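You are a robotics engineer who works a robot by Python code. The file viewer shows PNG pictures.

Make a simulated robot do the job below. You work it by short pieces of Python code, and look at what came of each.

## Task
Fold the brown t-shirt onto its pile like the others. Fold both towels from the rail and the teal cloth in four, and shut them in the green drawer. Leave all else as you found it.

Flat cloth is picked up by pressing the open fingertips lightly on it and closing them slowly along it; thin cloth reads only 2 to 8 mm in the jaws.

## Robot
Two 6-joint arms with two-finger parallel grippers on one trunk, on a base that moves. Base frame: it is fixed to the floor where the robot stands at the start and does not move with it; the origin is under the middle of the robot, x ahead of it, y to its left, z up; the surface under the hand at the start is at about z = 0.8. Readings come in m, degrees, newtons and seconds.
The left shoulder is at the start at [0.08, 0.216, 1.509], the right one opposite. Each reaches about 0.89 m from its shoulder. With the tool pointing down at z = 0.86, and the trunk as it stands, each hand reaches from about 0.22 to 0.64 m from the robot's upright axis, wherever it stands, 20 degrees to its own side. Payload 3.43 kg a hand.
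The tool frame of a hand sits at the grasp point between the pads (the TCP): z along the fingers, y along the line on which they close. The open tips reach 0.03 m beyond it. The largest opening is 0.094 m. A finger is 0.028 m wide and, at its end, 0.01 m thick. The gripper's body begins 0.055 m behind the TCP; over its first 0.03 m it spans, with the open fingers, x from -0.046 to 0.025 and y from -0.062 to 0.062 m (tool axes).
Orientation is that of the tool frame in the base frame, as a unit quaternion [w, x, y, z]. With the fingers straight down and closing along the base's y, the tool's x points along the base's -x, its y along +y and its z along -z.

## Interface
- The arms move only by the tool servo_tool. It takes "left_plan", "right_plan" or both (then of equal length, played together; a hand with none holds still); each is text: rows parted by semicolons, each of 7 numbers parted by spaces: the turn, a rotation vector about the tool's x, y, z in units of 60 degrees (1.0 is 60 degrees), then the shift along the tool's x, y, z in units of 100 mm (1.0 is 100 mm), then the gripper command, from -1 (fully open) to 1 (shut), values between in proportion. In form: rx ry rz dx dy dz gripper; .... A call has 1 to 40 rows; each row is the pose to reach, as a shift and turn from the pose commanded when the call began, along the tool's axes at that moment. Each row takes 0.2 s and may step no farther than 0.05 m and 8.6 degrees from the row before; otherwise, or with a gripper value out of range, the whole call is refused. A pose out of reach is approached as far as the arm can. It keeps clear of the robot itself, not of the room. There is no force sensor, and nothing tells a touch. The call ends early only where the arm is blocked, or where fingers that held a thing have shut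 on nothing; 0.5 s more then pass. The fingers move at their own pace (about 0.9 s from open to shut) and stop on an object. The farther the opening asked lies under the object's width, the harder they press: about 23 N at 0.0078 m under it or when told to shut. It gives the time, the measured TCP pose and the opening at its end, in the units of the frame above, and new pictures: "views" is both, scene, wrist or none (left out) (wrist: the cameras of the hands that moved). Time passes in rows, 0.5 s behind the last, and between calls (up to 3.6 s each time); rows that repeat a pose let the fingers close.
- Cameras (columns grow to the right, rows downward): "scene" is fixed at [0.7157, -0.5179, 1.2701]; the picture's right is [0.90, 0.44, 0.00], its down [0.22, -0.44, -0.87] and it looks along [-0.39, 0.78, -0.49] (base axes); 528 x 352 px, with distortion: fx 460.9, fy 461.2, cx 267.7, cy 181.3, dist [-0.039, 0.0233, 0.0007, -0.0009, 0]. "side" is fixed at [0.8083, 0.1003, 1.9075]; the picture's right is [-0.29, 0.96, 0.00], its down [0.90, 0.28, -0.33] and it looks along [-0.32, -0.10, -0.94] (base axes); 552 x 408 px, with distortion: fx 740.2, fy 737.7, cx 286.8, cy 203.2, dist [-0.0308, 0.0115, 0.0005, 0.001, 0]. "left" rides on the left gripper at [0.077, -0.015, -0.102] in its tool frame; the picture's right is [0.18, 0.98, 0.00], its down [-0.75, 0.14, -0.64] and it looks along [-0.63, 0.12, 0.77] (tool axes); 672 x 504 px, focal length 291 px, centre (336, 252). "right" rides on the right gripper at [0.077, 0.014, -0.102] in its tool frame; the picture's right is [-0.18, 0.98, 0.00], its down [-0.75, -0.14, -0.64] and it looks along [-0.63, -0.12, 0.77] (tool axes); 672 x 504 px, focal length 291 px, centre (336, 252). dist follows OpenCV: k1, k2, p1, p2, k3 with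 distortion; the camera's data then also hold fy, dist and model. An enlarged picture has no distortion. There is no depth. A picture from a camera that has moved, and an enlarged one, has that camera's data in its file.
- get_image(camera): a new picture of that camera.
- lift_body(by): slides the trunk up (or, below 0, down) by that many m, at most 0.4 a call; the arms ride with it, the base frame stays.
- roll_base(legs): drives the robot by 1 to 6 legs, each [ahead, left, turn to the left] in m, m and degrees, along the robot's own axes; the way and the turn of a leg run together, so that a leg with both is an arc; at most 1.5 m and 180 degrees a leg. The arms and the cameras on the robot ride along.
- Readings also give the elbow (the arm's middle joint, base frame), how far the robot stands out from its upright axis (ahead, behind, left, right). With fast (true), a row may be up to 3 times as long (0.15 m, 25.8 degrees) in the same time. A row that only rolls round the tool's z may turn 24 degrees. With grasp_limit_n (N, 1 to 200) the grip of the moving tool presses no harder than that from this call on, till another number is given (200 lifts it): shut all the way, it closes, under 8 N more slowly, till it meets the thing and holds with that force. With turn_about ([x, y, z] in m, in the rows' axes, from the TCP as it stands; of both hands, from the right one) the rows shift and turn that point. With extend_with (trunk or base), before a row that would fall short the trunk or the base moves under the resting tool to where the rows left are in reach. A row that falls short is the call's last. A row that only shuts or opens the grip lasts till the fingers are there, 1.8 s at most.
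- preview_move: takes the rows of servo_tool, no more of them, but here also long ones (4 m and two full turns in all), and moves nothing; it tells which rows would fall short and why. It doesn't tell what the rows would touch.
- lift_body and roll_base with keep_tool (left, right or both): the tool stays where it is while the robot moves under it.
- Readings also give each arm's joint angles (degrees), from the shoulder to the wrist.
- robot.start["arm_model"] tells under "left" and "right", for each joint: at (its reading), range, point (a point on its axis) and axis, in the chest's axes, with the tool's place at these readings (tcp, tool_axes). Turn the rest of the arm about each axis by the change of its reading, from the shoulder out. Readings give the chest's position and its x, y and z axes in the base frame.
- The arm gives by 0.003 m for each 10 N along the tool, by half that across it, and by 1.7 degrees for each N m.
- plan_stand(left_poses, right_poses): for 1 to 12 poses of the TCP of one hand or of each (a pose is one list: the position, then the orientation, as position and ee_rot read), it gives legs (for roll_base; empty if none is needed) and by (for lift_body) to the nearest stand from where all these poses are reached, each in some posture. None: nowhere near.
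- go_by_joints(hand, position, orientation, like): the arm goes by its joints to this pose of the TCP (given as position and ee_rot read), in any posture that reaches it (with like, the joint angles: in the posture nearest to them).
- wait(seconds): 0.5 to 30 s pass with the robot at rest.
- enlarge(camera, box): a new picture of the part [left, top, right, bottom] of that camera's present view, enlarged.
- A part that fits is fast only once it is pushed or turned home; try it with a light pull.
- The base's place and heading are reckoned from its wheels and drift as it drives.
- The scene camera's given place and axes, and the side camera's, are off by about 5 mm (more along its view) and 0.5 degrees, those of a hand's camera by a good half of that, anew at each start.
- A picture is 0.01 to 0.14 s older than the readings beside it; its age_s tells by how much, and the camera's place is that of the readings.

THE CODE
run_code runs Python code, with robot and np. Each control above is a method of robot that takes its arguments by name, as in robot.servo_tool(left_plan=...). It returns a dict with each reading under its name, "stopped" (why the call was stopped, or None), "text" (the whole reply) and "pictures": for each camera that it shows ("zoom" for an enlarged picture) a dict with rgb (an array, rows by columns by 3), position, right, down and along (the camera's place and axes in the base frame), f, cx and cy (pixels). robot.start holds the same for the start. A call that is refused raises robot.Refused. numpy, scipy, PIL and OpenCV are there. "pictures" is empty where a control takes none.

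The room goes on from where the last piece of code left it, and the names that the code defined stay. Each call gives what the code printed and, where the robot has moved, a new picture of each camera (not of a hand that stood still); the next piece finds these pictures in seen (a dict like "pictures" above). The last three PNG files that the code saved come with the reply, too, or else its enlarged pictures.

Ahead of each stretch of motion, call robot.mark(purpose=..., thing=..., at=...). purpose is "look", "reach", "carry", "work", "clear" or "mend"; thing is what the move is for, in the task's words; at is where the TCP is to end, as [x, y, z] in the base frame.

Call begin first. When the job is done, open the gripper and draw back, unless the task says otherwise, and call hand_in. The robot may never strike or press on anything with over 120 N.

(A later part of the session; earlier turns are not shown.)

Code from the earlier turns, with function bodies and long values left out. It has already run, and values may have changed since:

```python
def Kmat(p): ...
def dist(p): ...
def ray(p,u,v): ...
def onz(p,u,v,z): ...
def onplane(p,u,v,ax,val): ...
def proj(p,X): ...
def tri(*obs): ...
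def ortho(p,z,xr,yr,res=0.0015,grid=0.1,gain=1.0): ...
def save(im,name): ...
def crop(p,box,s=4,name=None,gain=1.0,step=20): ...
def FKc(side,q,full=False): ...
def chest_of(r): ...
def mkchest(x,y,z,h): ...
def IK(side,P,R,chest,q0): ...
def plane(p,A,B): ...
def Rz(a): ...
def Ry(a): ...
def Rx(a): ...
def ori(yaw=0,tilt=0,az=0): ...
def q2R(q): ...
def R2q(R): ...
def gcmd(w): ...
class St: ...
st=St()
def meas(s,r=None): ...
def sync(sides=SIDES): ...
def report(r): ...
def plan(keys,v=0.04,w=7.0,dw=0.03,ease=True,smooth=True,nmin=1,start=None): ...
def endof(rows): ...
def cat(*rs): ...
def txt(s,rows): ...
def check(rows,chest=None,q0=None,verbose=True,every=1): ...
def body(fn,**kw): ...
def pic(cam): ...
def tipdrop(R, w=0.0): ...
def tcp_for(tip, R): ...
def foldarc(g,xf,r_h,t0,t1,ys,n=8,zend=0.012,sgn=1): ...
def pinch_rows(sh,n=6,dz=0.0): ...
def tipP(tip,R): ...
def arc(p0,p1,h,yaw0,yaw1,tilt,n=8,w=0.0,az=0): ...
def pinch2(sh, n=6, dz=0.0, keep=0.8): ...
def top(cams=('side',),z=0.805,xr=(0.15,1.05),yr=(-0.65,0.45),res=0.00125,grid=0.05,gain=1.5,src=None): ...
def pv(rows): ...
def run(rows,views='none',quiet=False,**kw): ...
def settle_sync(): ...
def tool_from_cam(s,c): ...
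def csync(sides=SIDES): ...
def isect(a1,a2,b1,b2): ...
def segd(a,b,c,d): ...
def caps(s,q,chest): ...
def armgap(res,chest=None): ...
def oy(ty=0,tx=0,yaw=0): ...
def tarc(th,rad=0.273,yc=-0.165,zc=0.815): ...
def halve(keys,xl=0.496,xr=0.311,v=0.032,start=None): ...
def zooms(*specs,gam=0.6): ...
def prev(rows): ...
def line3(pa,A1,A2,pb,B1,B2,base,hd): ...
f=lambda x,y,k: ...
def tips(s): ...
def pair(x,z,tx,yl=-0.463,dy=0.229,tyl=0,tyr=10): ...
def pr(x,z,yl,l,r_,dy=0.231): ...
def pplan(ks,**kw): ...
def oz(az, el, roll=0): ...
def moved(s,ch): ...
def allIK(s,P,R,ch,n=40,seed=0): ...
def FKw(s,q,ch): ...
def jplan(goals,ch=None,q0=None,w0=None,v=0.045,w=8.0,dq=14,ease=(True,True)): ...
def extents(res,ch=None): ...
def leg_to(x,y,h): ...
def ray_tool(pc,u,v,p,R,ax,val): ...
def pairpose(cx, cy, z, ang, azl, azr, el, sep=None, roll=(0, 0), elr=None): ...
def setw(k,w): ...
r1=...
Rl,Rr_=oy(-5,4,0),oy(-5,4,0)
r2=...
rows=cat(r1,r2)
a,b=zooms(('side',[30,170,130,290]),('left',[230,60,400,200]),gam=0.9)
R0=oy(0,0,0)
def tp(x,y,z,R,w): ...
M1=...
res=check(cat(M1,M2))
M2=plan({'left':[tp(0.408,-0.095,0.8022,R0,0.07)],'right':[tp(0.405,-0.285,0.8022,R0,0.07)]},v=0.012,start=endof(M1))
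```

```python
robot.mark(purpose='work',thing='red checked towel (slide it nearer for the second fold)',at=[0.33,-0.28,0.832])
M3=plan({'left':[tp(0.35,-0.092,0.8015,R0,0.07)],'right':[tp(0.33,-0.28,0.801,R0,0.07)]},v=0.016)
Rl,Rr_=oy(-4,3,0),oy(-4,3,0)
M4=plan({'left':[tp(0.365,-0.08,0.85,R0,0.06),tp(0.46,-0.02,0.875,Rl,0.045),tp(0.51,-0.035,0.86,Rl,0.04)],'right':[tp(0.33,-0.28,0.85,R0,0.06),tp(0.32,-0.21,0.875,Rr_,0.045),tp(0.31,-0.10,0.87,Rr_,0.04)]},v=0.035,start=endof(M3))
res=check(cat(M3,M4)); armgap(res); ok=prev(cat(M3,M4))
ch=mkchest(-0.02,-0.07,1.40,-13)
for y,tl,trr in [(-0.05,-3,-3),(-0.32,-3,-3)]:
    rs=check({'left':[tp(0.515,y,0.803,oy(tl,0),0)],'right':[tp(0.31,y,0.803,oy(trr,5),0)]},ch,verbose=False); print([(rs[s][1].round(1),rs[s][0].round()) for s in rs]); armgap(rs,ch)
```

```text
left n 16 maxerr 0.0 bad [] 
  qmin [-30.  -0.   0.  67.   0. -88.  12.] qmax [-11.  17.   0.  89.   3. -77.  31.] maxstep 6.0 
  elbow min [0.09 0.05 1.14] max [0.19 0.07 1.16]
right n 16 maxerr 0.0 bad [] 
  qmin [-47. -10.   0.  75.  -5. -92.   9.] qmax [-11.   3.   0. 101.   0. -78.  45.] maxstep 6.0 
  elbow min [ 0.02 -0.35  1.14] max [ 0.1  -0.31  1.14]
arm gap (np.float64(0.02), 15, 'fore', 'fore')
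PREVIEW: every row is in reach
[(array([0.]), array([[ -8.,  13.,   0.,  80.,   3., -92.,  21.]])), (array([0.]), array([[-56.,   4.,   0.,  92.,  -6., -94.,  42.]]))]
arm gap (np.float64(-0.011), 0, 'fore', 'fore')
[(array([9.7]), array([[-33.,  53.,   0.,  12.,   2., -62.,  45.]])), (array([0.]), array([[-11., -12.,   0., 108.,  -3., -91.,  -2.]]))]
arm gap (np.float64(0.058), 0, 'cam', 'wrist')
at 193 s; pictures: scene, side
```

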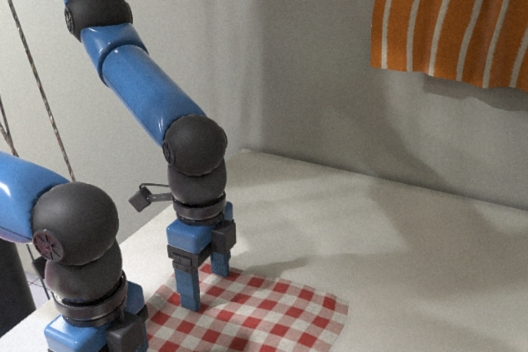

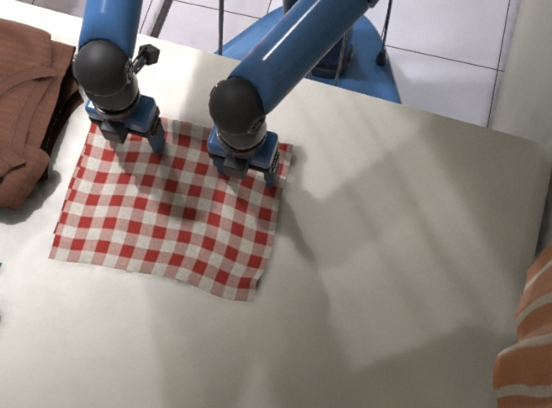

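```python
Rl,Rr_=oy(-3,3,0),oy(-3,5,0)
M4=plan({'left':[tp(0.345,-0.085,0.86,R0,0.06),tp(0.325,-0.06,0.905,Rl,0.05),tp(0.31,-0.04,0.925,Rl,0.036)],'right':[tp(0.345,-0.275,0.86,R0,0.06),tp(0.47,-0.19,0.91,Rr_,0.05),tp(0.515,-0.04,0.925,Rr_,0.036)]},v=0.04,start=endof(M3))
res=check(cat(M3,M4)); g=armgap(res)
ch=(chest_of(st.last)[0]-[0,0,0.07],chest_of(st.last)[1])
for y,tl,trr in [(-0.045,-3,-3),(-0.325,-30,10)]:
    rs=check({'left':[tp(0.31,y,0.803,oy(tl,0),0)],'right':[tp(0.52,y,0.803,oy(trr,5),0)]},ch,verbose=False); print([(rs[s][1].round(1),rs[s][0].round()) for s in rs]); armgap(rs,ch)
if prev(cat(M3,M4)) and g>0.015:
    run(M3,quiet=True)
    robot.mark(purpose='reach',thing='red checked towel (left edge)',at=[0.52,-0.04,0.833])
    run(M4,quiet=True); r=body('lift_body',by=-0.07); top(('side',),xr=(0.15,0.85),yr=(-0.6,0.42),res=0.001,z=0.805,gain=1.1)
```

```text
left n 17 maxerr 0.0 bad [] 
  qmin [-30. -14.   0.  68.   0. -96.  26.] qmax [-24.   8.   0. 114.   1. -77.  31.] maxstep 9.0 
  elbow min [0.01 0.05 1.14] max [0.14 0.11 1.15]
right n 17 maxerr 0.0 bad [] 
  qmin [-37.  -8.   0.  50.  -5. -92.   9.] qmax [-11.  35.   0.  96.   0. -78.  35.] maxstep 8.0 
  elbow min [ 0.03 -0.35  1.14] max [ 0.24 -0.21  1.22]
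arm gap (np.float64(0.023), 16, 'fore', 'fore')
[(array([0.]), array([[-23., -12.,   0., 103.,   3., -90.,  25.]])), (array([0.]), array([[-36.,  42.,   0.,  27.,  -6., -67.,  36.]]))]
arm gap (np.float64(0.035), 0, 'wrist', 'fore')
[(array([0.]), array([[-47.,   6.,   0.,  78.,  22., -63.,  43.]])), (array([0.]), array([[  1.,  17.,   0.,  68.,  10., -81.,  -4.]]))]
arm gap (np.float64(0.05), 0, 'body', 'cam')
PREVIEW: every row is in reach
t 199.2 stopped: None base [-0.0281, -0.1243, -1.8] chest [-0.0302, -0.1253, 1.4296]
  left [ 0.3087 -0.0379  0.8862] err mm [0. 0. 0.] deg 0.0 w 0.0359 q [-23.5, -14.0, 0.0, 114.5, 1.5, -96.6, 25.6] el [0.01, 0.11, 1.069]
  right [ 0.5139 -0.0395  0.8855] err mm [0. 0. 0.] deg 0.0 w 0.037 q [-36.7, 35.4, 0.0, 49.4, -5.4, -82.6, 35.6] el [0.239, -0.207, 1.156]
at 199 s; pictures: scene, right, left, side, top_side.png
```

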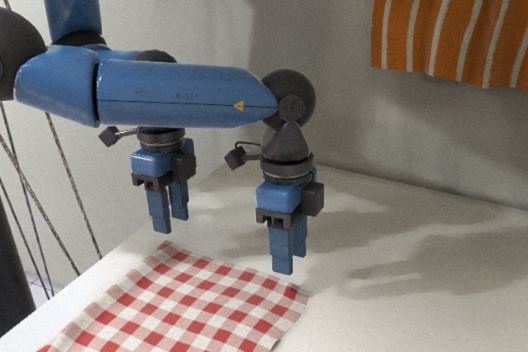

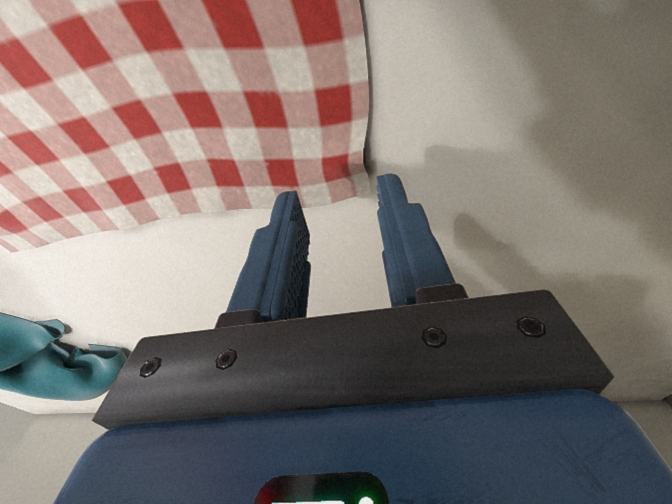

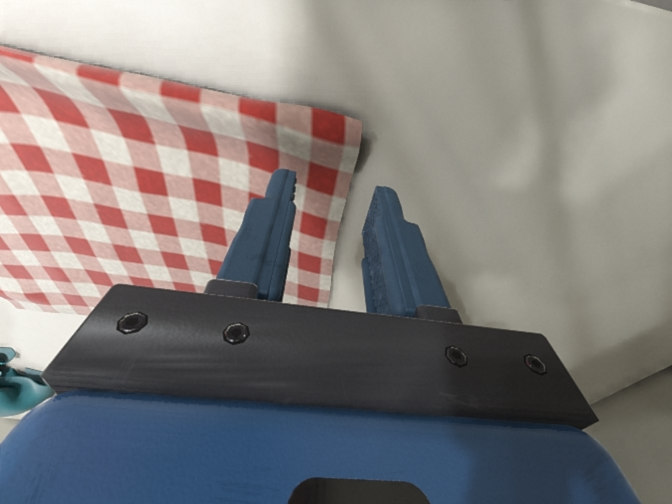

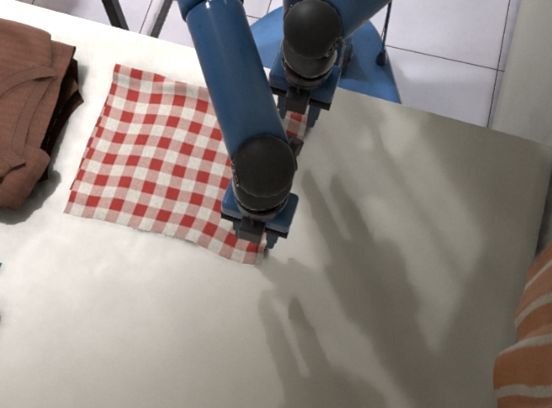

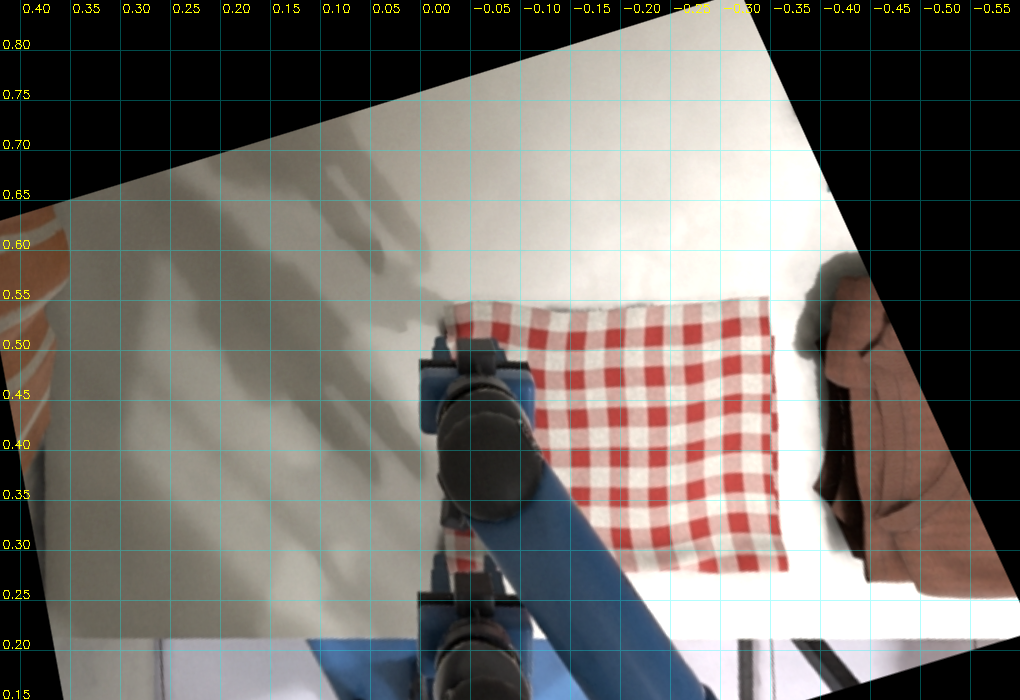

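```python
P26=dict(seen); csync()
e1=[onz(P26['left'],*uv,0.808) for uv in [(361,121),(349,190),(331,290)]]; e2=[onz(P26['right'],*uv,0.806) for uv in [(362,0),(369,100),(364,160),(369,196)]]
print(np.array(e1),np.array(e2))
```

```text
csync left [-0.  -0.2 -0.1]
csync right [ 0.1 -0.1 -0.1]
[[ 0.2822 -0.0324  0.808 ]
 [ 0.3278 -0.0296  0.808 ]
 [ 0.4339 -0.0238  0.808 ]] [[ 0.4419 -0.0176  0.806 ]
 [ 0.4843 -0.0192  0.806 ]
 [ 0.5192 -0.0263  0.806 ]
 [ 0.5469 -0.0262  0.806 ]]
at 199 s; pictures: none, as the robot has not moved
```

```python
Rl,Rr_=oy(-3,3,0),oy(-3,5,0)
rows=plan({'left':[tp(0.306,-0.042,0.8005,Rl,0.038)],'right':[tp(0.503,-0.037,0.8005,Rr_,0.038)]},v=0.018)
res=check(rows); g=armgap(res)
if prev(rows) and g>0.012:
    r=run(rows); r=run(pinch2({'left':[0,-1],'right':[0,-1]},n=5,dz=-0.0005,keep=0.85))
```

```text
left n 5 maxerr 0.0 bad [] 
  qmin [-24. -14.   0. 105.   1. -95.  26.] qmax [-24. -14.   0. 113.   2. -86.  26.] maxstep 3.0 
  elbow min [0.01 0.11 1.07] max [0.01 0.11 1.07]
right n 5 maxerr 0.0 bad [] 
  qmin [-38.  36.   0.  34.  -6. -81.  36.] qmax [-37.  38.   0.  48.  -5. -70.  38.] maxstep 4.0 
  elbow min [ 0.24 -0.21  1.16] max [ 0.25 -0.2   1.17]
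arm gap (np.float64(0.025), 0, 'fore', 'fore')
PREVIEW: every row is in reach
t 200.8 stopped: None base [-0.0281, -0.1243, -1.8] chest [-0.0313, -0.1258, 1.4298]
  left [ 0.3041 -0.0405  0.8322] err mm [-0.3 -0.1  1.8] deg 0.5 w 0.0391 q [-24.7, -14.2, 0.0, 104.9, 0.9, -86.9, 26.8] el [0.009, 0.111, 1.07]
  right [ 0.5009 -0.0357  0.833 ] err mm [ 0.5 -0.3  2.7] deg 0.2 w 0.0366 q [-37.7, 38.0, 0.0, 34.5, -5.5, -70.3, 37.4] el [0.247, -0.196, 1.167]
t 203.9 stopped: None base [-0.0281, -0.1242, -1.8] chest [-0.0317, -0.1248, 1.4296]
  left [ 0.3038 -0.0559  0.8337] err mm [-0.6  0.7  2.9] deg 0.3 w 0.0071 q [-27.4, -13.2, 0.0, 104.4, 1.2, -87.0, 29.6] el [0.016, 0.11, 1.069]
  right [ 0.5002 -0.0496  0.8335] err mm [-0.2  2.   2.8] deg 0.3 w 0.0026 q [-36.4, 34.9, 0.0, 40.4, -5.3, -72.9, 35.7] el [0.238, -0.209, 1.154]
at 204 s; pictures: scene, right, left, side
```

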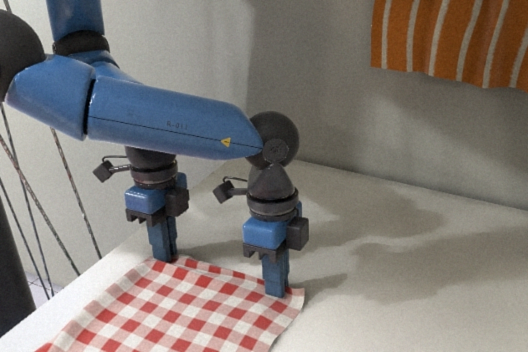

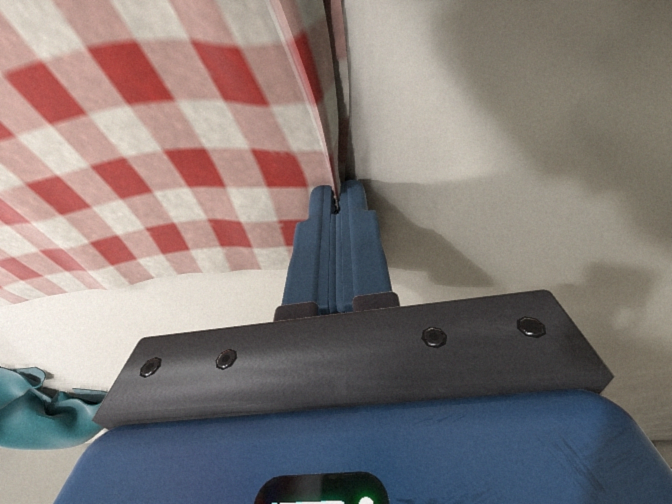

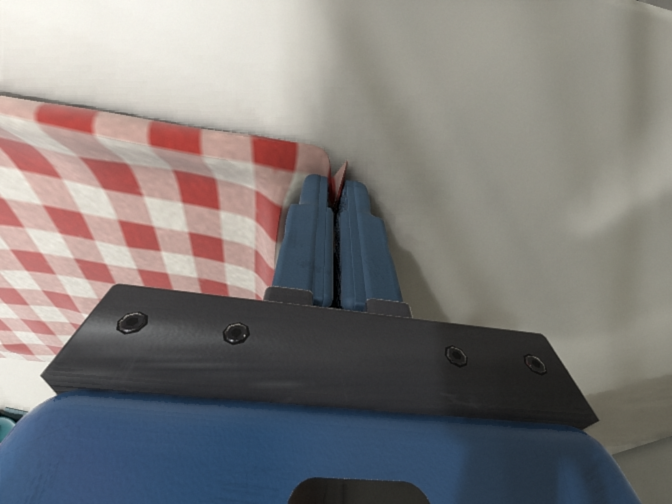

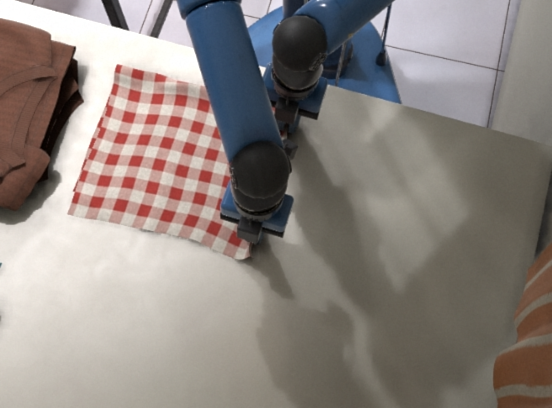

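```python
a,b=zooms(('right',[250,0,430,230]),('scene',[170,240,330,330]),gam=0.8)
```

```text
at 204 s; pictures: z0.png, z1.png
```

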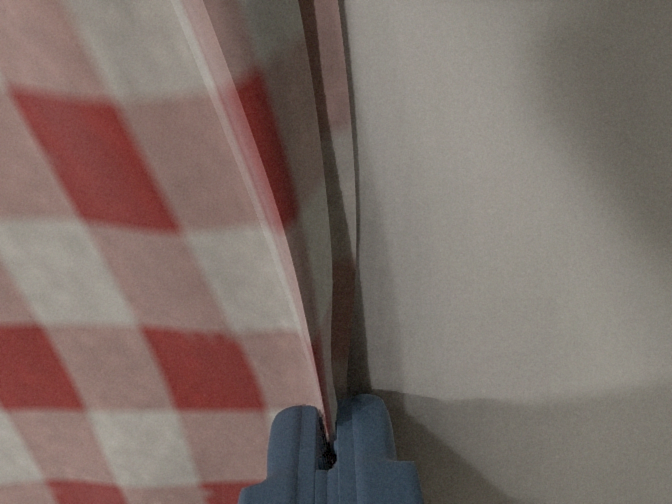

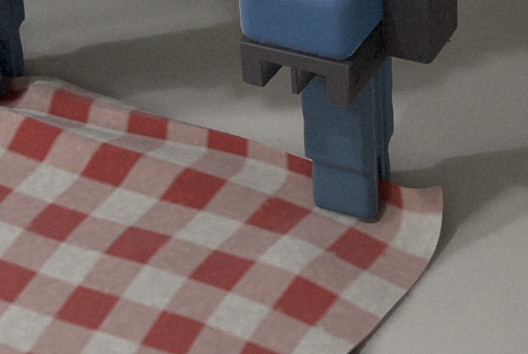

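```python
def fold2(keys,xl,xr,v=0.028,start=None,w=0):
    KL=[];KR=[]
    for yl,yr,z,l,r_ in keys: KL.append(tp(xl,yl,z,oy(*l),w)); KR.append(tp(xr,yr,z,oy(*r_),w))
    return plan({'left':KL,'right':KR},v=v,start=start)
print(tips('left'),tips('right'))
Fa=fold2([(-0.066,-0.061,0.84,(-8,2),(-3,6)),(-0.095,-0.09,0.885,(-14,1),(-2,8))],0.306,0.503)
Fb=fold2([(-0.19,-0.185,0.925,(-22,0),(2,10)),(-0.285,-0.275,0.885,(-27,-2),(8,8)),(-0.327,-0.317,0.822,(-28,-2),(12,6))],0.307,0.504,start=endof(Fa))
res=check(cat(Fa,Fb)); g=armgap(res)
if prev(cat(Fa,Fb)) and g>0.012:
    robot.mark(purpose='work',thing='red checked towel (second fold)',at=[0.50,-0.323,0.851])
    r=run(Fa)
```

```text
[ 0.306  -0.0581  0.8008] [ 0.503  -0.0531  0.8008]
left n 17 maxerr 0.0 bad [] 
  qmin [-48. -14.   0.  81.   3. -99.  27.] qmax [-24.   7.   0. 118.  21. -69.  46.] maxstep 6.0 
  elbow min [0.01 0.02 1.07] max [0.11 0.11 1.08]
right n 17 maxerr 0.0 bad [] 
  qmin [-36.  12.   0.  45.  -6. -98.  -3.] qmax [  1.  33.   0.  94.  12. -76.  35.] maxstep 10.0 
  elbow min [ 0.15 -0.35  1.08] max [ 0.23 -0.21  1.15]
arm gap (np.float64(0.02), 10, 'body', 'cam')
PREVIEW: every row is in reach
t 205.4 stopped: None base [-0.0281, -0.1243, -1.8] chest [-0.0304, -0.1254, 1.4296]
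  left [ 0.3047 -0.0883  0.9142] err mm [-0.8 -0.6  0.1] deg 0.5 w 0.0024 q [-25.7, -12.2, 0.0, 117.1, 11.6, -97.5, 30.1] el [0.021, 0.106, 1.068]
  right [ 0.4981 -0.0896  0.9148] err mm [-0.7 -0.6  0.1] deg 0.4 w 0.0026 q [-33.2, 24.1, 0.0, 73.3, -5.6, -91.8, 30.7] el [0.198, -0.249, 1.114]
at 206 s; pictures: scene, right, left, side
```

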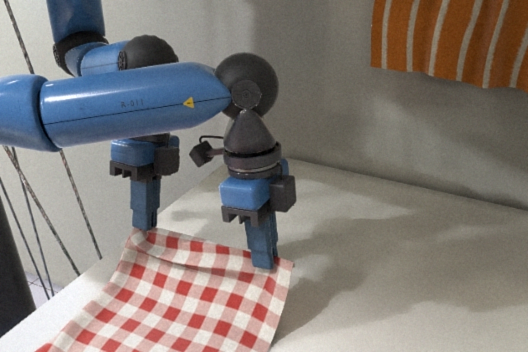

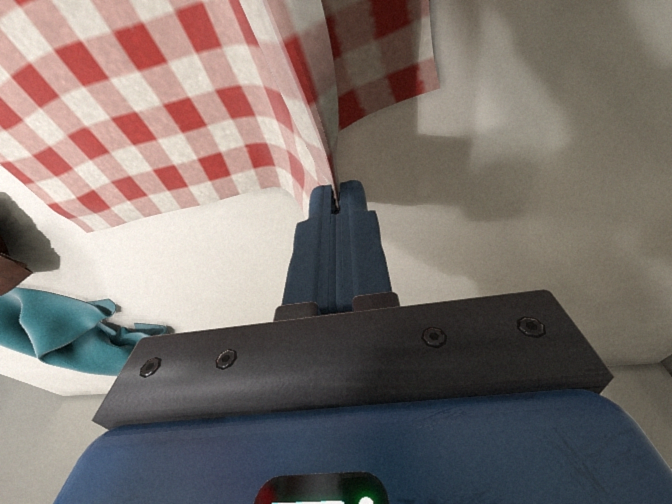

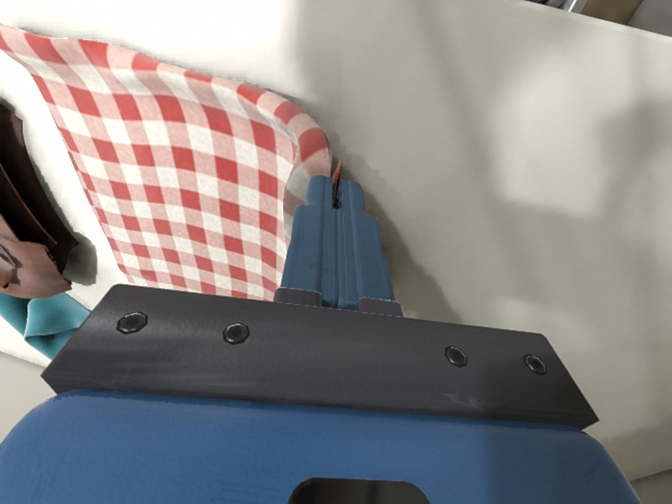

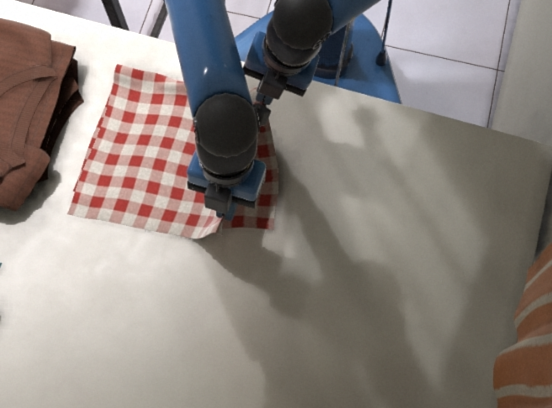

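```python
csync()
robot.mark(purpose='mend',thing='red checked towel (lower layer missed)',at=[0.495,-0.055,0.833])
Rl,Rr_=oy(-3,3,0),oy(0,3,0)
B1=plan({'left':[tp(0.306,-0.066,0.84,oy(-8,2),0),tp(0.306,-0.056,0.809,Rl,0)],'right':[tp(0.499,-0.06,0.84,oy(-3,5),0),tp(0.495,-0.05,0.812,Rr_,0)]},v=0.028)
B2=plan({'left':[tp(0.306,-0.056,0.809,Rl,0)]*2,'right':[tp(0.495,-0.04,0.814,Rr_,0.04),tp(0.495,-0.035,0.845,Rr_,0.042)]},v=0.02,dw=0.016,start=endof(B1))
rows=cat(B1,B2); res=check(rows); g=armgap(res)
if prev(rows) and g>0.012: r=run(rows)
```

```text
csync left [-0.7 -0.1  0. ]
csync right [-0.4 -0.2 -0.1]
left n 11 maxerr 0.0 bad [] 
  qmin [-27. -14.   0. 105.   1. -97.  27.] qmax [-25. -13.   0. 116.  11. -88.  29.] maxstep 3.0 
  elbow min [0.01 0.11 1.07] max [0.02 0.11 1.07]
right n 11 maxerr 0.0 bad [] 
  qmin [-37.  25.   0.  45.  -6. -90.  32.] qmax [-34.  33.   0.  70.  -2. -76.  35.] maxstep 8.0 
  elbow min [ 0.2  -0.24  1.12] max [ 0.23 -0.21  1.15]
arm gap (np.float64(0.023), 2, 'wrist', 'fore')
PREVIEW: every row is in reach
t 208.1 stopped: None base [-0.0281, -0.1243, -1.8] chest [-0.0309, -0.1254, 1.4296]
  left [ 0.3048 -0.0551  0.8404] err mm [ 0.4 -0.7  1.5] deg 0.3 w 0.0023 q [-27.0, -13.3, 0.0, 105.7, 1.4, -88.2, 28.8] el [0.015, 0.111, 1.069]
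  right [ 0.493  -0.0348  0.8746] err mm [-0.4  0.2 -0.4] deg 0.5 w 0.0407 q [-37.0, 31.9, 0.0, 53.5, -1.9, -82.6, 35.3] el [0.225, -0.215, 1.142]
at 208 s; pictures: scene, right, left, side
```

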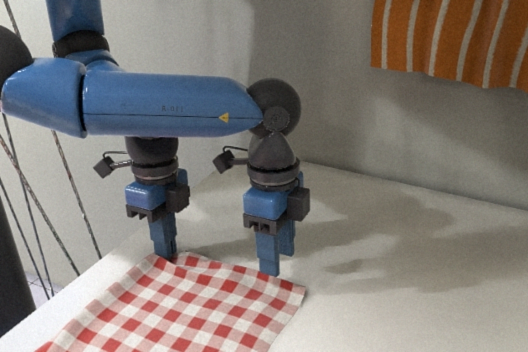

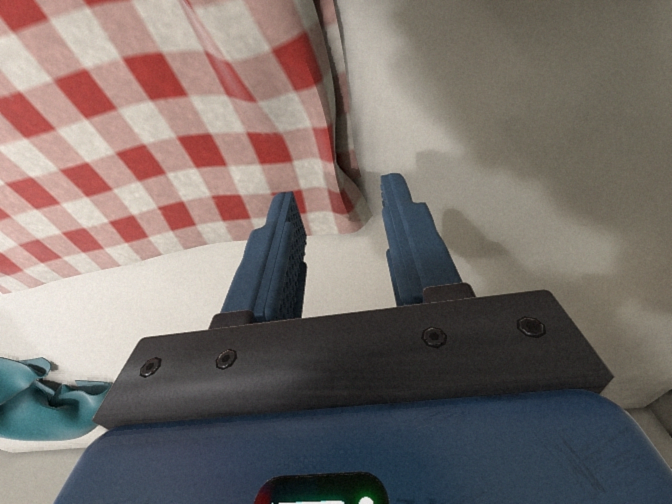

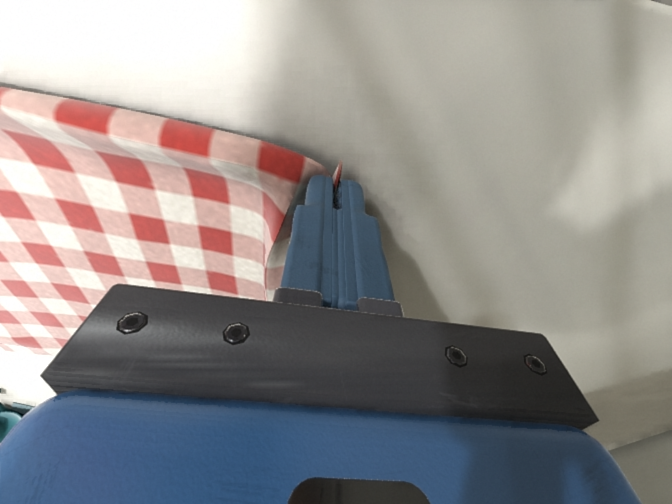

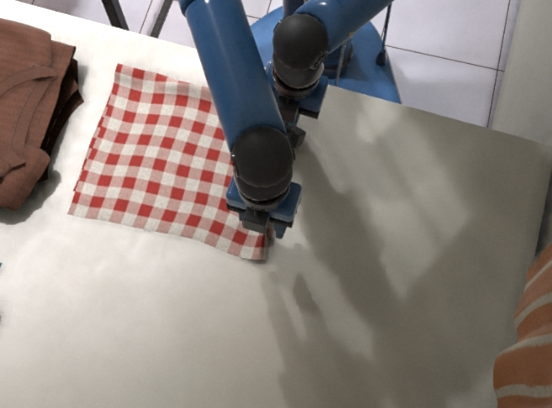

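```python
P27=dict(seen); csync()
a,=zooms(('right',[270,0,430,250]),gam=0.8)
for uv in [(335,150),(340,190),(371,215),(357,150),(355,185),(345,60),(325,60)]: print(uv,onz(P27['right'],*uv,0.804))
```

```text
csync left [ 0.3 -0.8  1.4]
csync right [-0.5  0.2 -0.3]
(335, 150) [ 0.4825 -0.0335  0.804 ]
(340, 190) [ 0.5098 -0.0354  0.804 ]
(371, 215) [ 0.5338 -0.0174  0.804 ]
(357, 150) [ 0.4849 -0.0207  0.804 ]
(355, 185) [ 0.508  -0.0251  0.804 ]
(345, 60) [ 0.4389 -0.0203  0.804 ]
(325, 60) [ 0.4371 -0.0298  0.804 ]
at 208 s; pictures: z0.png
```

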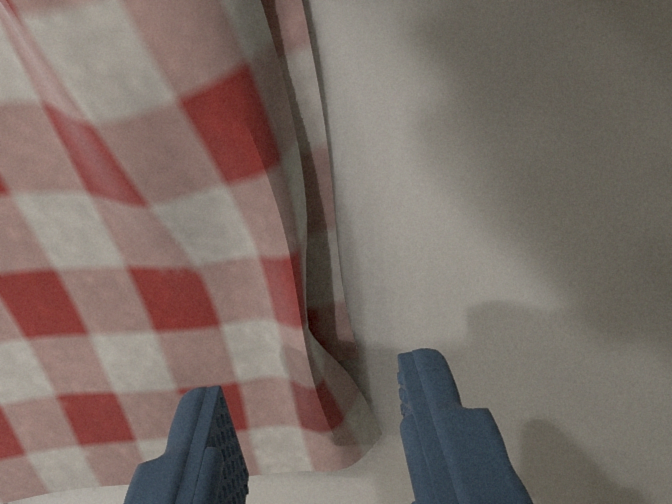

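```python
Rr_=oy(-1,2,0)
rows=plan({'right':[tp(0.495,-0.054,0.83,Rr_,0.042),tp(0.495,-0.055,0.7995,Rr_,0.042)]},v=0.016)
res=check(rows); g=armgap(res)
if prev(rows) and g>0.012:
    r=run(rows); r=run(pinch2({'right':[0,-1]},n=5,dz=0,keep=0.85))
```

```text
right n 5 maxerr 0.0 bad [] 
  qmin [-36.  32.   0.  41.  -2. -83.  34.] qmax [-35.  34.   0.  53.  -2. -74.  35.] maxstep 4.0 
  elbow min [ 0.22 -0.22  1.14] max [ 0.24 -0.21  1.15]
arm gap (np.float64(0.027), 0, 'fore', 'fore')
PREVIEW: every row is in reach
t 209.4 stopped: None base [-0.0281, -0.1243, -1.8] chest [-0.032, -0.1259, 1.4298]
  left [ 0.3044 -0.0554  0.8405] err mm [-0.4 -0.1  0.2] deg 0.1 w 0.0023 q [-27.0, -13.3, 0.0, 105.6, 1.3, -88.1, 28.8] el [0.015, 0.11, 1.0689]
  right [ 0.495  -0.0541  0.8336] err mm [1.  0.4 4.1] deg 0.2 w 0.0406 q [-35.2, 34.4, 0.0, 41.4, -1.8, -74.6, 33.7] el [0.239, -0.215, 1.152]
t 211.3 stopped: None base [-0.0281, -0.1243, -1.8] chest [-0.0314, -0.1257, 1.4296]
  left [ 0.3048 -0.0554  0.8405] err mm [ 0.  -0.1  0.2] deg 0.1 w 0.0023 q [-27.0, -13.3, 0.0, 105.7, 1.3, -88.1, 28.8] el [0.015, 0.11, 1.0689]
  right [ 0.4954 -0.0716  0.8335] err mm [1.4 0.7 3.7] deg 0.3 w 0.0049 q [-33.6, 31.7, 0.0, 46.2, -1.9, -76.7, 32.3] el [0.231, -0.227, 1.141]
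at 211 s; pictures: scene, right, side
```

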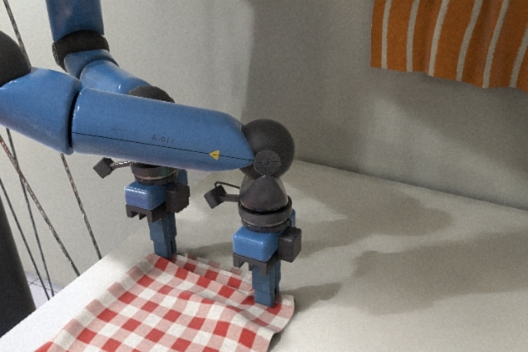

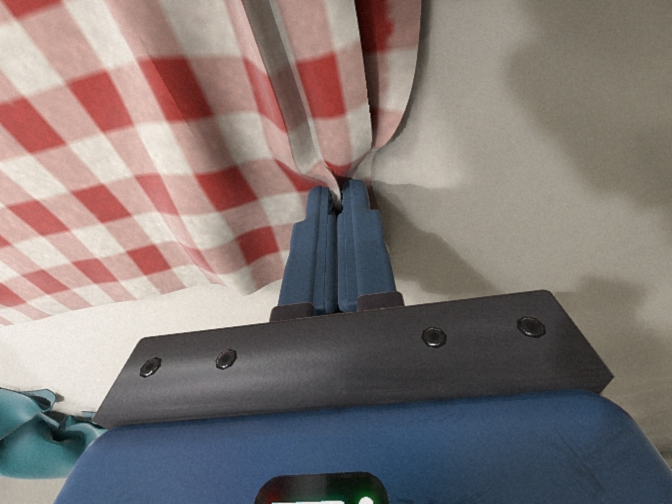

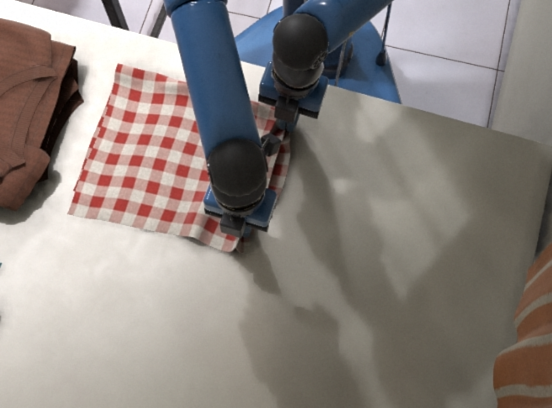

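```python
Fa=fold2([(-0.068,-0.082,0.84,(-8,2),(-2,5)),(-0.11,-0.118,0.885,(-15,1),(-1,8))],0.305,0.497)
Fb=fold2([(-0.19,-0.187,0.905,(-22,0),(2,9)),(-0.28,-0.265,0.875,(-27,-2),(8,8)),(-0.324,-0.297,0.824,(-28,-2),(12,6))],0.305,0.499,start=endof(Fa))
res=check(cat(Fa,Fb)); g=armgap(res)
if prev(cat(Fa,Fb)) and g>0.01:
    robot.mark(purpose='work',thing='red checked towel (second fold)',at=[0.496,-0.303,0.853])
    r=run(Fa)
```

```text
left n 15 maxerr 0.0 bad [] 
  qmin [-48. -14.   0.  82.   3. -96.  28.] qmax [-25.   7.   0. 116.  21. -69.  46.] maxstep 6.0 
  elbow min [0.01 0.03 1.07] max [0.11 0.11 1.07]
right n 15 maxerr 0.0 bad [] 
  qmin [-34.  12.   0.  51.  -5. -96.  -0.] qmax [ -2.  30.   0.  91.  12. -79.  32.] maxstep 10.0 
  elbow min [ 0.15 -0.34  1.08] max [ 0.22 -0.23  1.13]
arm gap (np.float64(0.018), 10, 'body', 'cam')
PREVIEW: every row is in reach
t 212.8 stopped: None base [-0.0281, -0.1243, -1.8] chest [-0.0306, -0.1253, 1.4296]
  left [ 0.3044 -0.102   0.9126] err mm [-0.1  0.2 -1.4] deg 0.5 w 0.0023 q [-27.4, -11.7, 0.0, 116.1, 12.4, -96.0, 32.1] el [0.024, 0.106, 1.067]
  right [ 0.493  -0.1175  0.915 ] err mm [ 0.2 -0.   0.3] deg 0.2 w 0.0024 q [-30.4, 20.5, 0.0, 78.8, -4.5, -92.9, 27.9] el [0.184, -0.266, 1.103]
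at 213 s; pictures: scene, right, left, side
```

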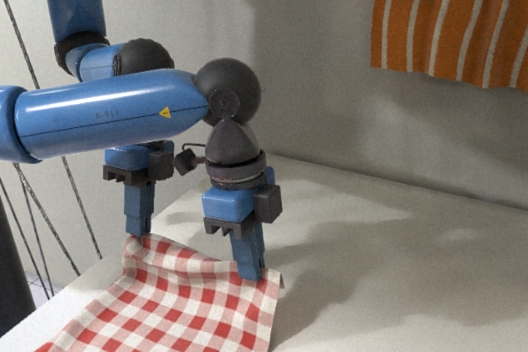

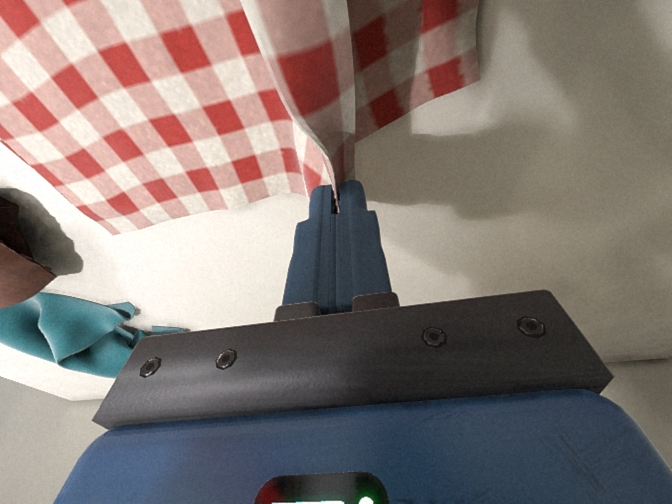

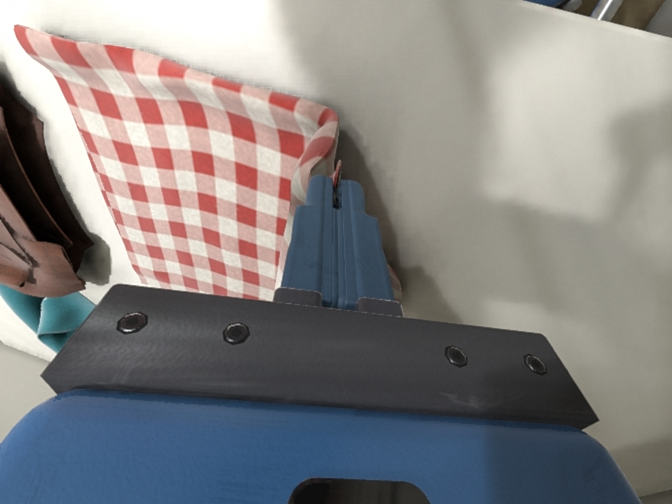

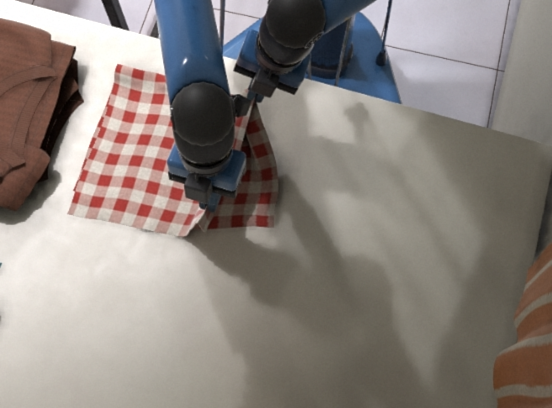

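```python
csync()
Fb=fold2([(-0.19,-0.187,0.905,(-22,0),(2,9)),(-0.28,-0.268,0.875,(-27,-2),(8,8)),(-0.326,-0.305,0.824,(-28,-2),(12,6))],0.305,0.497)
res=check(Fb); g=armgap(res)
if prev(Fb) and g>0.01:
    r=run(Fb); top(('side',),xr=(0.15,0.85),yr=(-0.6,0.42),res=0.001,z=0.81,gain=1.1)
```

```text
csync left [ 0.2  0.5 -1.3]
csync right [0.5 0.4 0. ]
left n 10 maxerr 0.0 bad [] 
  qmin [-48. -11.   0.  82.  13. -96.  34.] qmax [-29.   7.   0. 116.  21. -69.  46.] maxstep 6.0 
  elbow min [0.03 0.03 1.07] max [0.11 0.1  1.07]
right n 10 maxerr 0.0 bad [] 
  qmin [-29.  11.   0.  79.  -4. -96.  -1.] qmax [ -1.  20.   0.  92.  12. -85.  27.] maxstep 5.0 
  elbow min [ 0.15 -0.35  1.08] max [ 0.18 -0.27  1.1 ]
arm gap (np.float64(0.016), 4, 'body', 'cam')
PREVIEW: every row is in reach
t 215.4 stopped: None base [-0.0281, -0.1243, -1.8] chest [-0.0302, -0.1254, 1.4296]
  left [ 0.3055 -0.3116  0.85  ] err mm [-0.5  0.3 -0.5] deg 0.3 w 0.0023 q [-48.0, 6.9, 0.0, 82.1, 20.4, -69.5, 45.4] el [0.108, 0.026, 1.074]
  right [ 0.4946 -0.3112  0.8535] err mm [0.7 0.  0.3] deg 0.2 w 0.0024 q [-0.7, 12.1, 0.0, 79.2, 12.0, -85.4, -0.8] el [0.155, -0.346, 1.083]
at 215 s; pictures: scene, right, left, side, top_side.png
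```

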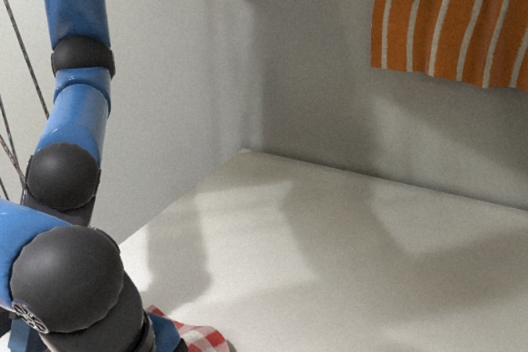

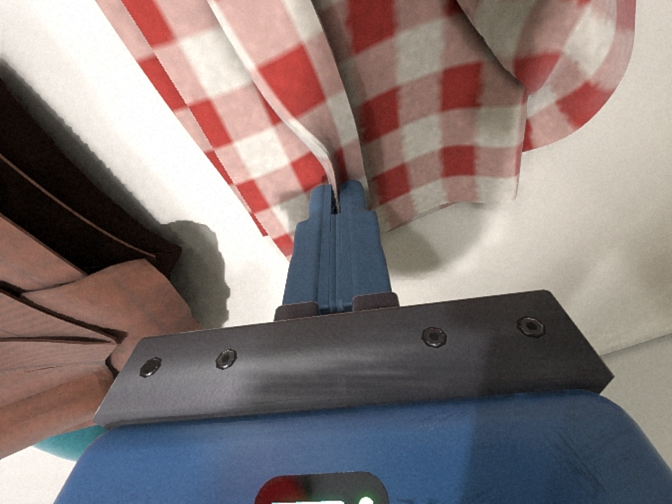

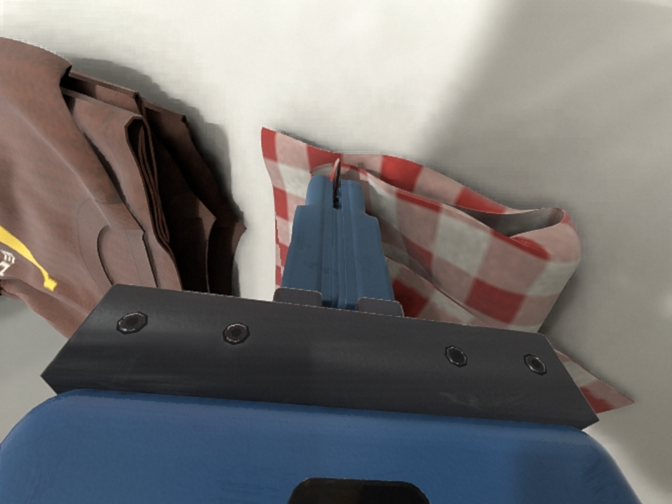

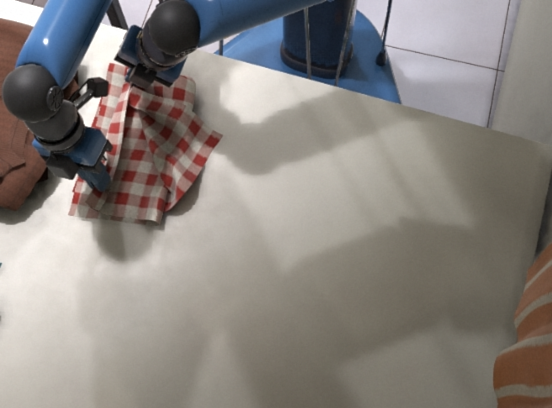

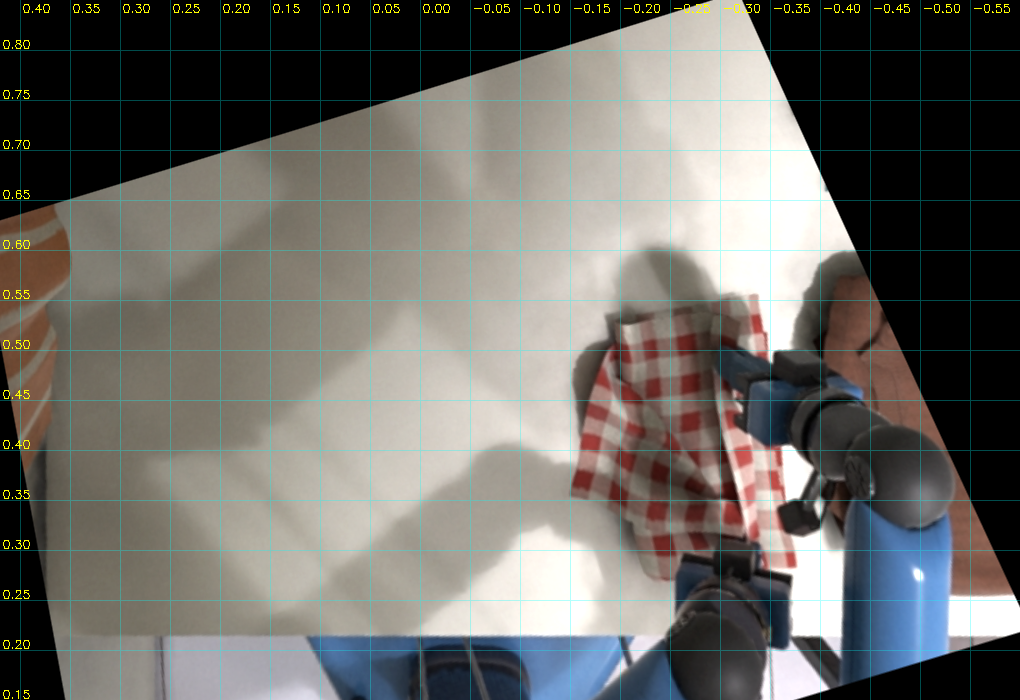

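```python
import inspect
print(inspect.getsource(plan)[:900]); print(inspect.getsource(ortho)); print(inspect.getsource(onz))
top(('side',),z=0.81,xr=(0.2,0.9),yr=(-0.7,0.1),res=0.001)
save(pic('scene')['rgb'],'sc.png')
save(np.hstack([pic('left')['rgb'],pic('right')['rgb']]),'hands.png')
```

```text
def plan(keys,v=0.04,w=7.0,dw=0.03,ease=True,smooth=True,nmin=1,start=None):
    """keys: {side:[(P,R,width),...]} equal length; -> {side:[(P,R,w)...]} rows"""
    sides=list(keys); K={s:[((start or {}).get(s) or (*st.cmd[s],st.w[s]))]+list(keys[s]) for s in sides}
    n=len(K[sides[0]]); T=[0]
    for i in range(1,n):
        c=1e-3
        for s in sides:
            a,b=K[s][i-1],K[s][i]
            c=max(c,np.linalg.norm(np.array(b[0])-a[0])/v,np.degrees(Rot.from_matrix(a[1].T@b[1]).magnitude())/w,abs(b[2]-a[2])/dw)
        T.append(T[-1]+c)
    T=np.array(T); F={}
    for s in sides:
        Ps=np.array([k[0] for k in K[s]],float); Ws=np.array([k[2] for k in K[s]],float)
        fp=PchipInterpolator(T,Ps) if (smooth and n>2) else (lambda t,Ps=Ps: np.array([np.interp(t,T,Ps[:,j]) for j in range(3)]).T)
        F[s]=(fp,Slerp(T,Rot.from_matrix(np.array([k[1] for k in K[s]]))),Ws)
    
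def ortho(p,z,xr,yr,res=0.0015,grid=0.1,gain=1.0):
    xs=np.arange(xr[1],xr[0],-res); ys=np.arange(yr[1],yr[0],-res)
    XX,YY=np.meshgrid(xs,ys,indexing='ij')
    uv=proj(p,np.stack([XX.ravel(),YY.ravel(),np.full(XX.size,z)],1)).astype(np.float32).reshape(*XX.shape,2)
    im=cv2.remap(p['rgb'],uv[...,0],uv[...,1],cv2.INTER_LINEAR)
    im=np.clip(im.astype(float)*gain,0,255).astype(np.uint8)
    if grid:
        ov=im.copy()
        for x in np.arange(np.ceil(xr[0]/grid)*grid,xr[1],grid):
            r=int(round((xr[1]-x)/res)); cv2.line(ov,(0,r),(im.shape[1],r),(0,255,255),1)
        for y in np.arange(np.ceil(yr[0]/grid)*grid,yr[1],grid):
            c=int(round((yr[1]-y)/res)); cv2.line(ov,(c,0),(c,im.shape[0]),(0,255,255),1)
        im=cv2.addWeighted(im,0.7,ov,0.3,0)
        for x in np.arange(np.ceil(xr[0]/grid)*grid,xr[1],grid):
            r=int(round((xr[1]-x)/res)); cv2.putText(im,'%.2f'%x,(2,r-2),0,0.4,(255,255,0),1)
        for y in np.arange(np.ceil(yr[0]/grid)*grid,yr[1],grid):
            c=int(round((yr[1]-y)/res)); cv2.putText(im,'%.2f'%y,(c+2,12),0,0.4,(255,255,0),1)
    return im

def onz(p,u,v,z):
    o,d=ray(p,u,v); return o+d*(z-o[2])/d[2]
at 215 s; pictures: top_side.png, sc.png, hands.png
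```

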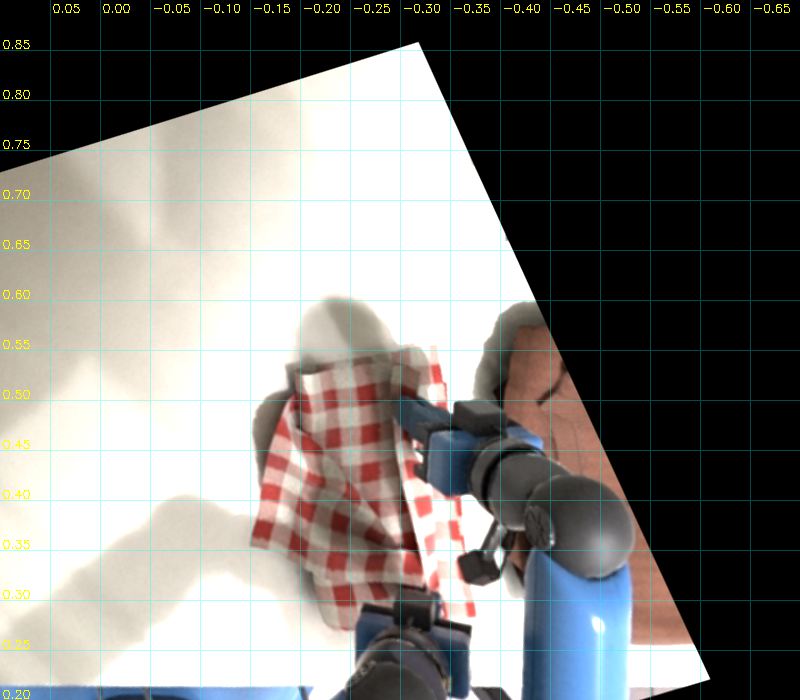

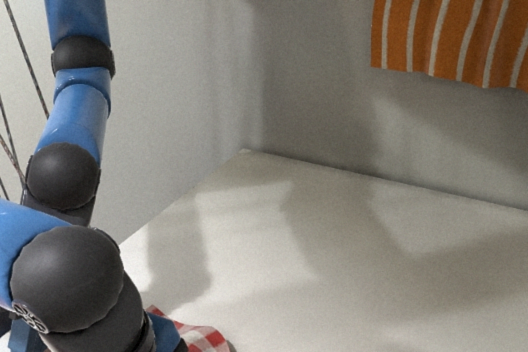

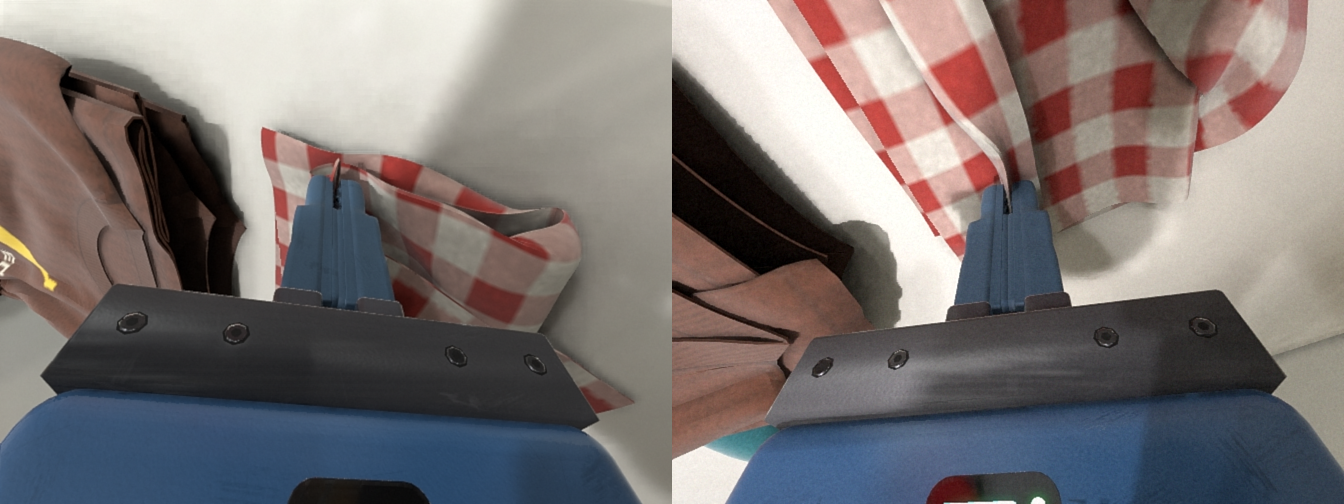

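```python
KL=[tp(0.305,-0.334,0.828,oy(-28,-2),0.012),tp(0.305,-0.345,0.838,oy(-28,-2),0.03)]
KR=[tp(0.497,-0.313,0.826,oy(12,6),0.012),tp(0.497,-0.326,0.834,oy(12,6),0.03)]
r1=plan({'left':KL,'right':KR},v=0.008,dw=0.008,ease=False)
KL2=[tp(0.305,-0.33,0.89,oy(-24,-2),0.04),tp(0.32,-0.20,0.95,oy(-10,0),0.04),tp(0.33,-0.08,0.97,oy(-10,0),0.04)]
KR2=[tp(0.49,-0.335,0.89,oy(10,6),0.04),tp(0.44,-0.37,0.96,oy(10,6),0.04),tp(0.38,-0.42,0.99,oy(12,6),0.04)]
r2=plan({'left':KL2,'right':KR2},v=0.04,start=endof(r1))
rows=cat(r1,r2); res=check(rows); armgap(res); ok=prev(rows); print(len(r1['left']),len(r2['left']))
if ok:
    robot.mark(purpose='clear',thing='red checked towel',at=list(map(float,rows['left'][-1][0])))
    run(rows)
    top(('side',),z=0.81,xr=(0.2,0.7),yr=(-0.5,0.0),res=0.0007,gain=1.2)
```

```text
left n 14 maxerr 7.7 bad [12, 13] 
  qmin [ -50.   -5.    0.   82.    8. -115.   30.] qmax [-23.   9.   0. 126.  20. -69.  52.] maxstep 9.0 
  elbow min [0.06 0.01 1.07] max [0.12 0.09 1.08]
right n 14 maxerr 27.6 bad [10, 11, 12, 13] 
  qmin [   0.   -0.    0.   79.   11. -115.  -13.] qmax [ 19.  12.   0. 121.  15. -86.  -2.] maxstep 7.0 
  elbow min [ 0.07 -0.36  1.07] max [ 0.15 -0.35  1.08]
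arm gap (np.float64(0.018), 5, 'body', 'cam')
PREVIEW: left hand would fall short: row 13, 14 (row 13: joint 5 at its end (1 is at the shoulder); short by 0.011 m and 0.0 degrees; the last pose is in reach with the trunk moved by 0.05 m; with extend_with the robot looks for a place from which the rows are in reach)
right hand would fall short: row 11, 12, 13, 14 (row 11: joint 5 at its end (1 is at the shoulder); short by 0.007 m and 0.0 degrees; the last pose is in reach with the trunk moved by 0.05 m; with extend_with the robot looks for a place from which the rows are in reach)
4 10
at 215 s; pictures: scene, side
```

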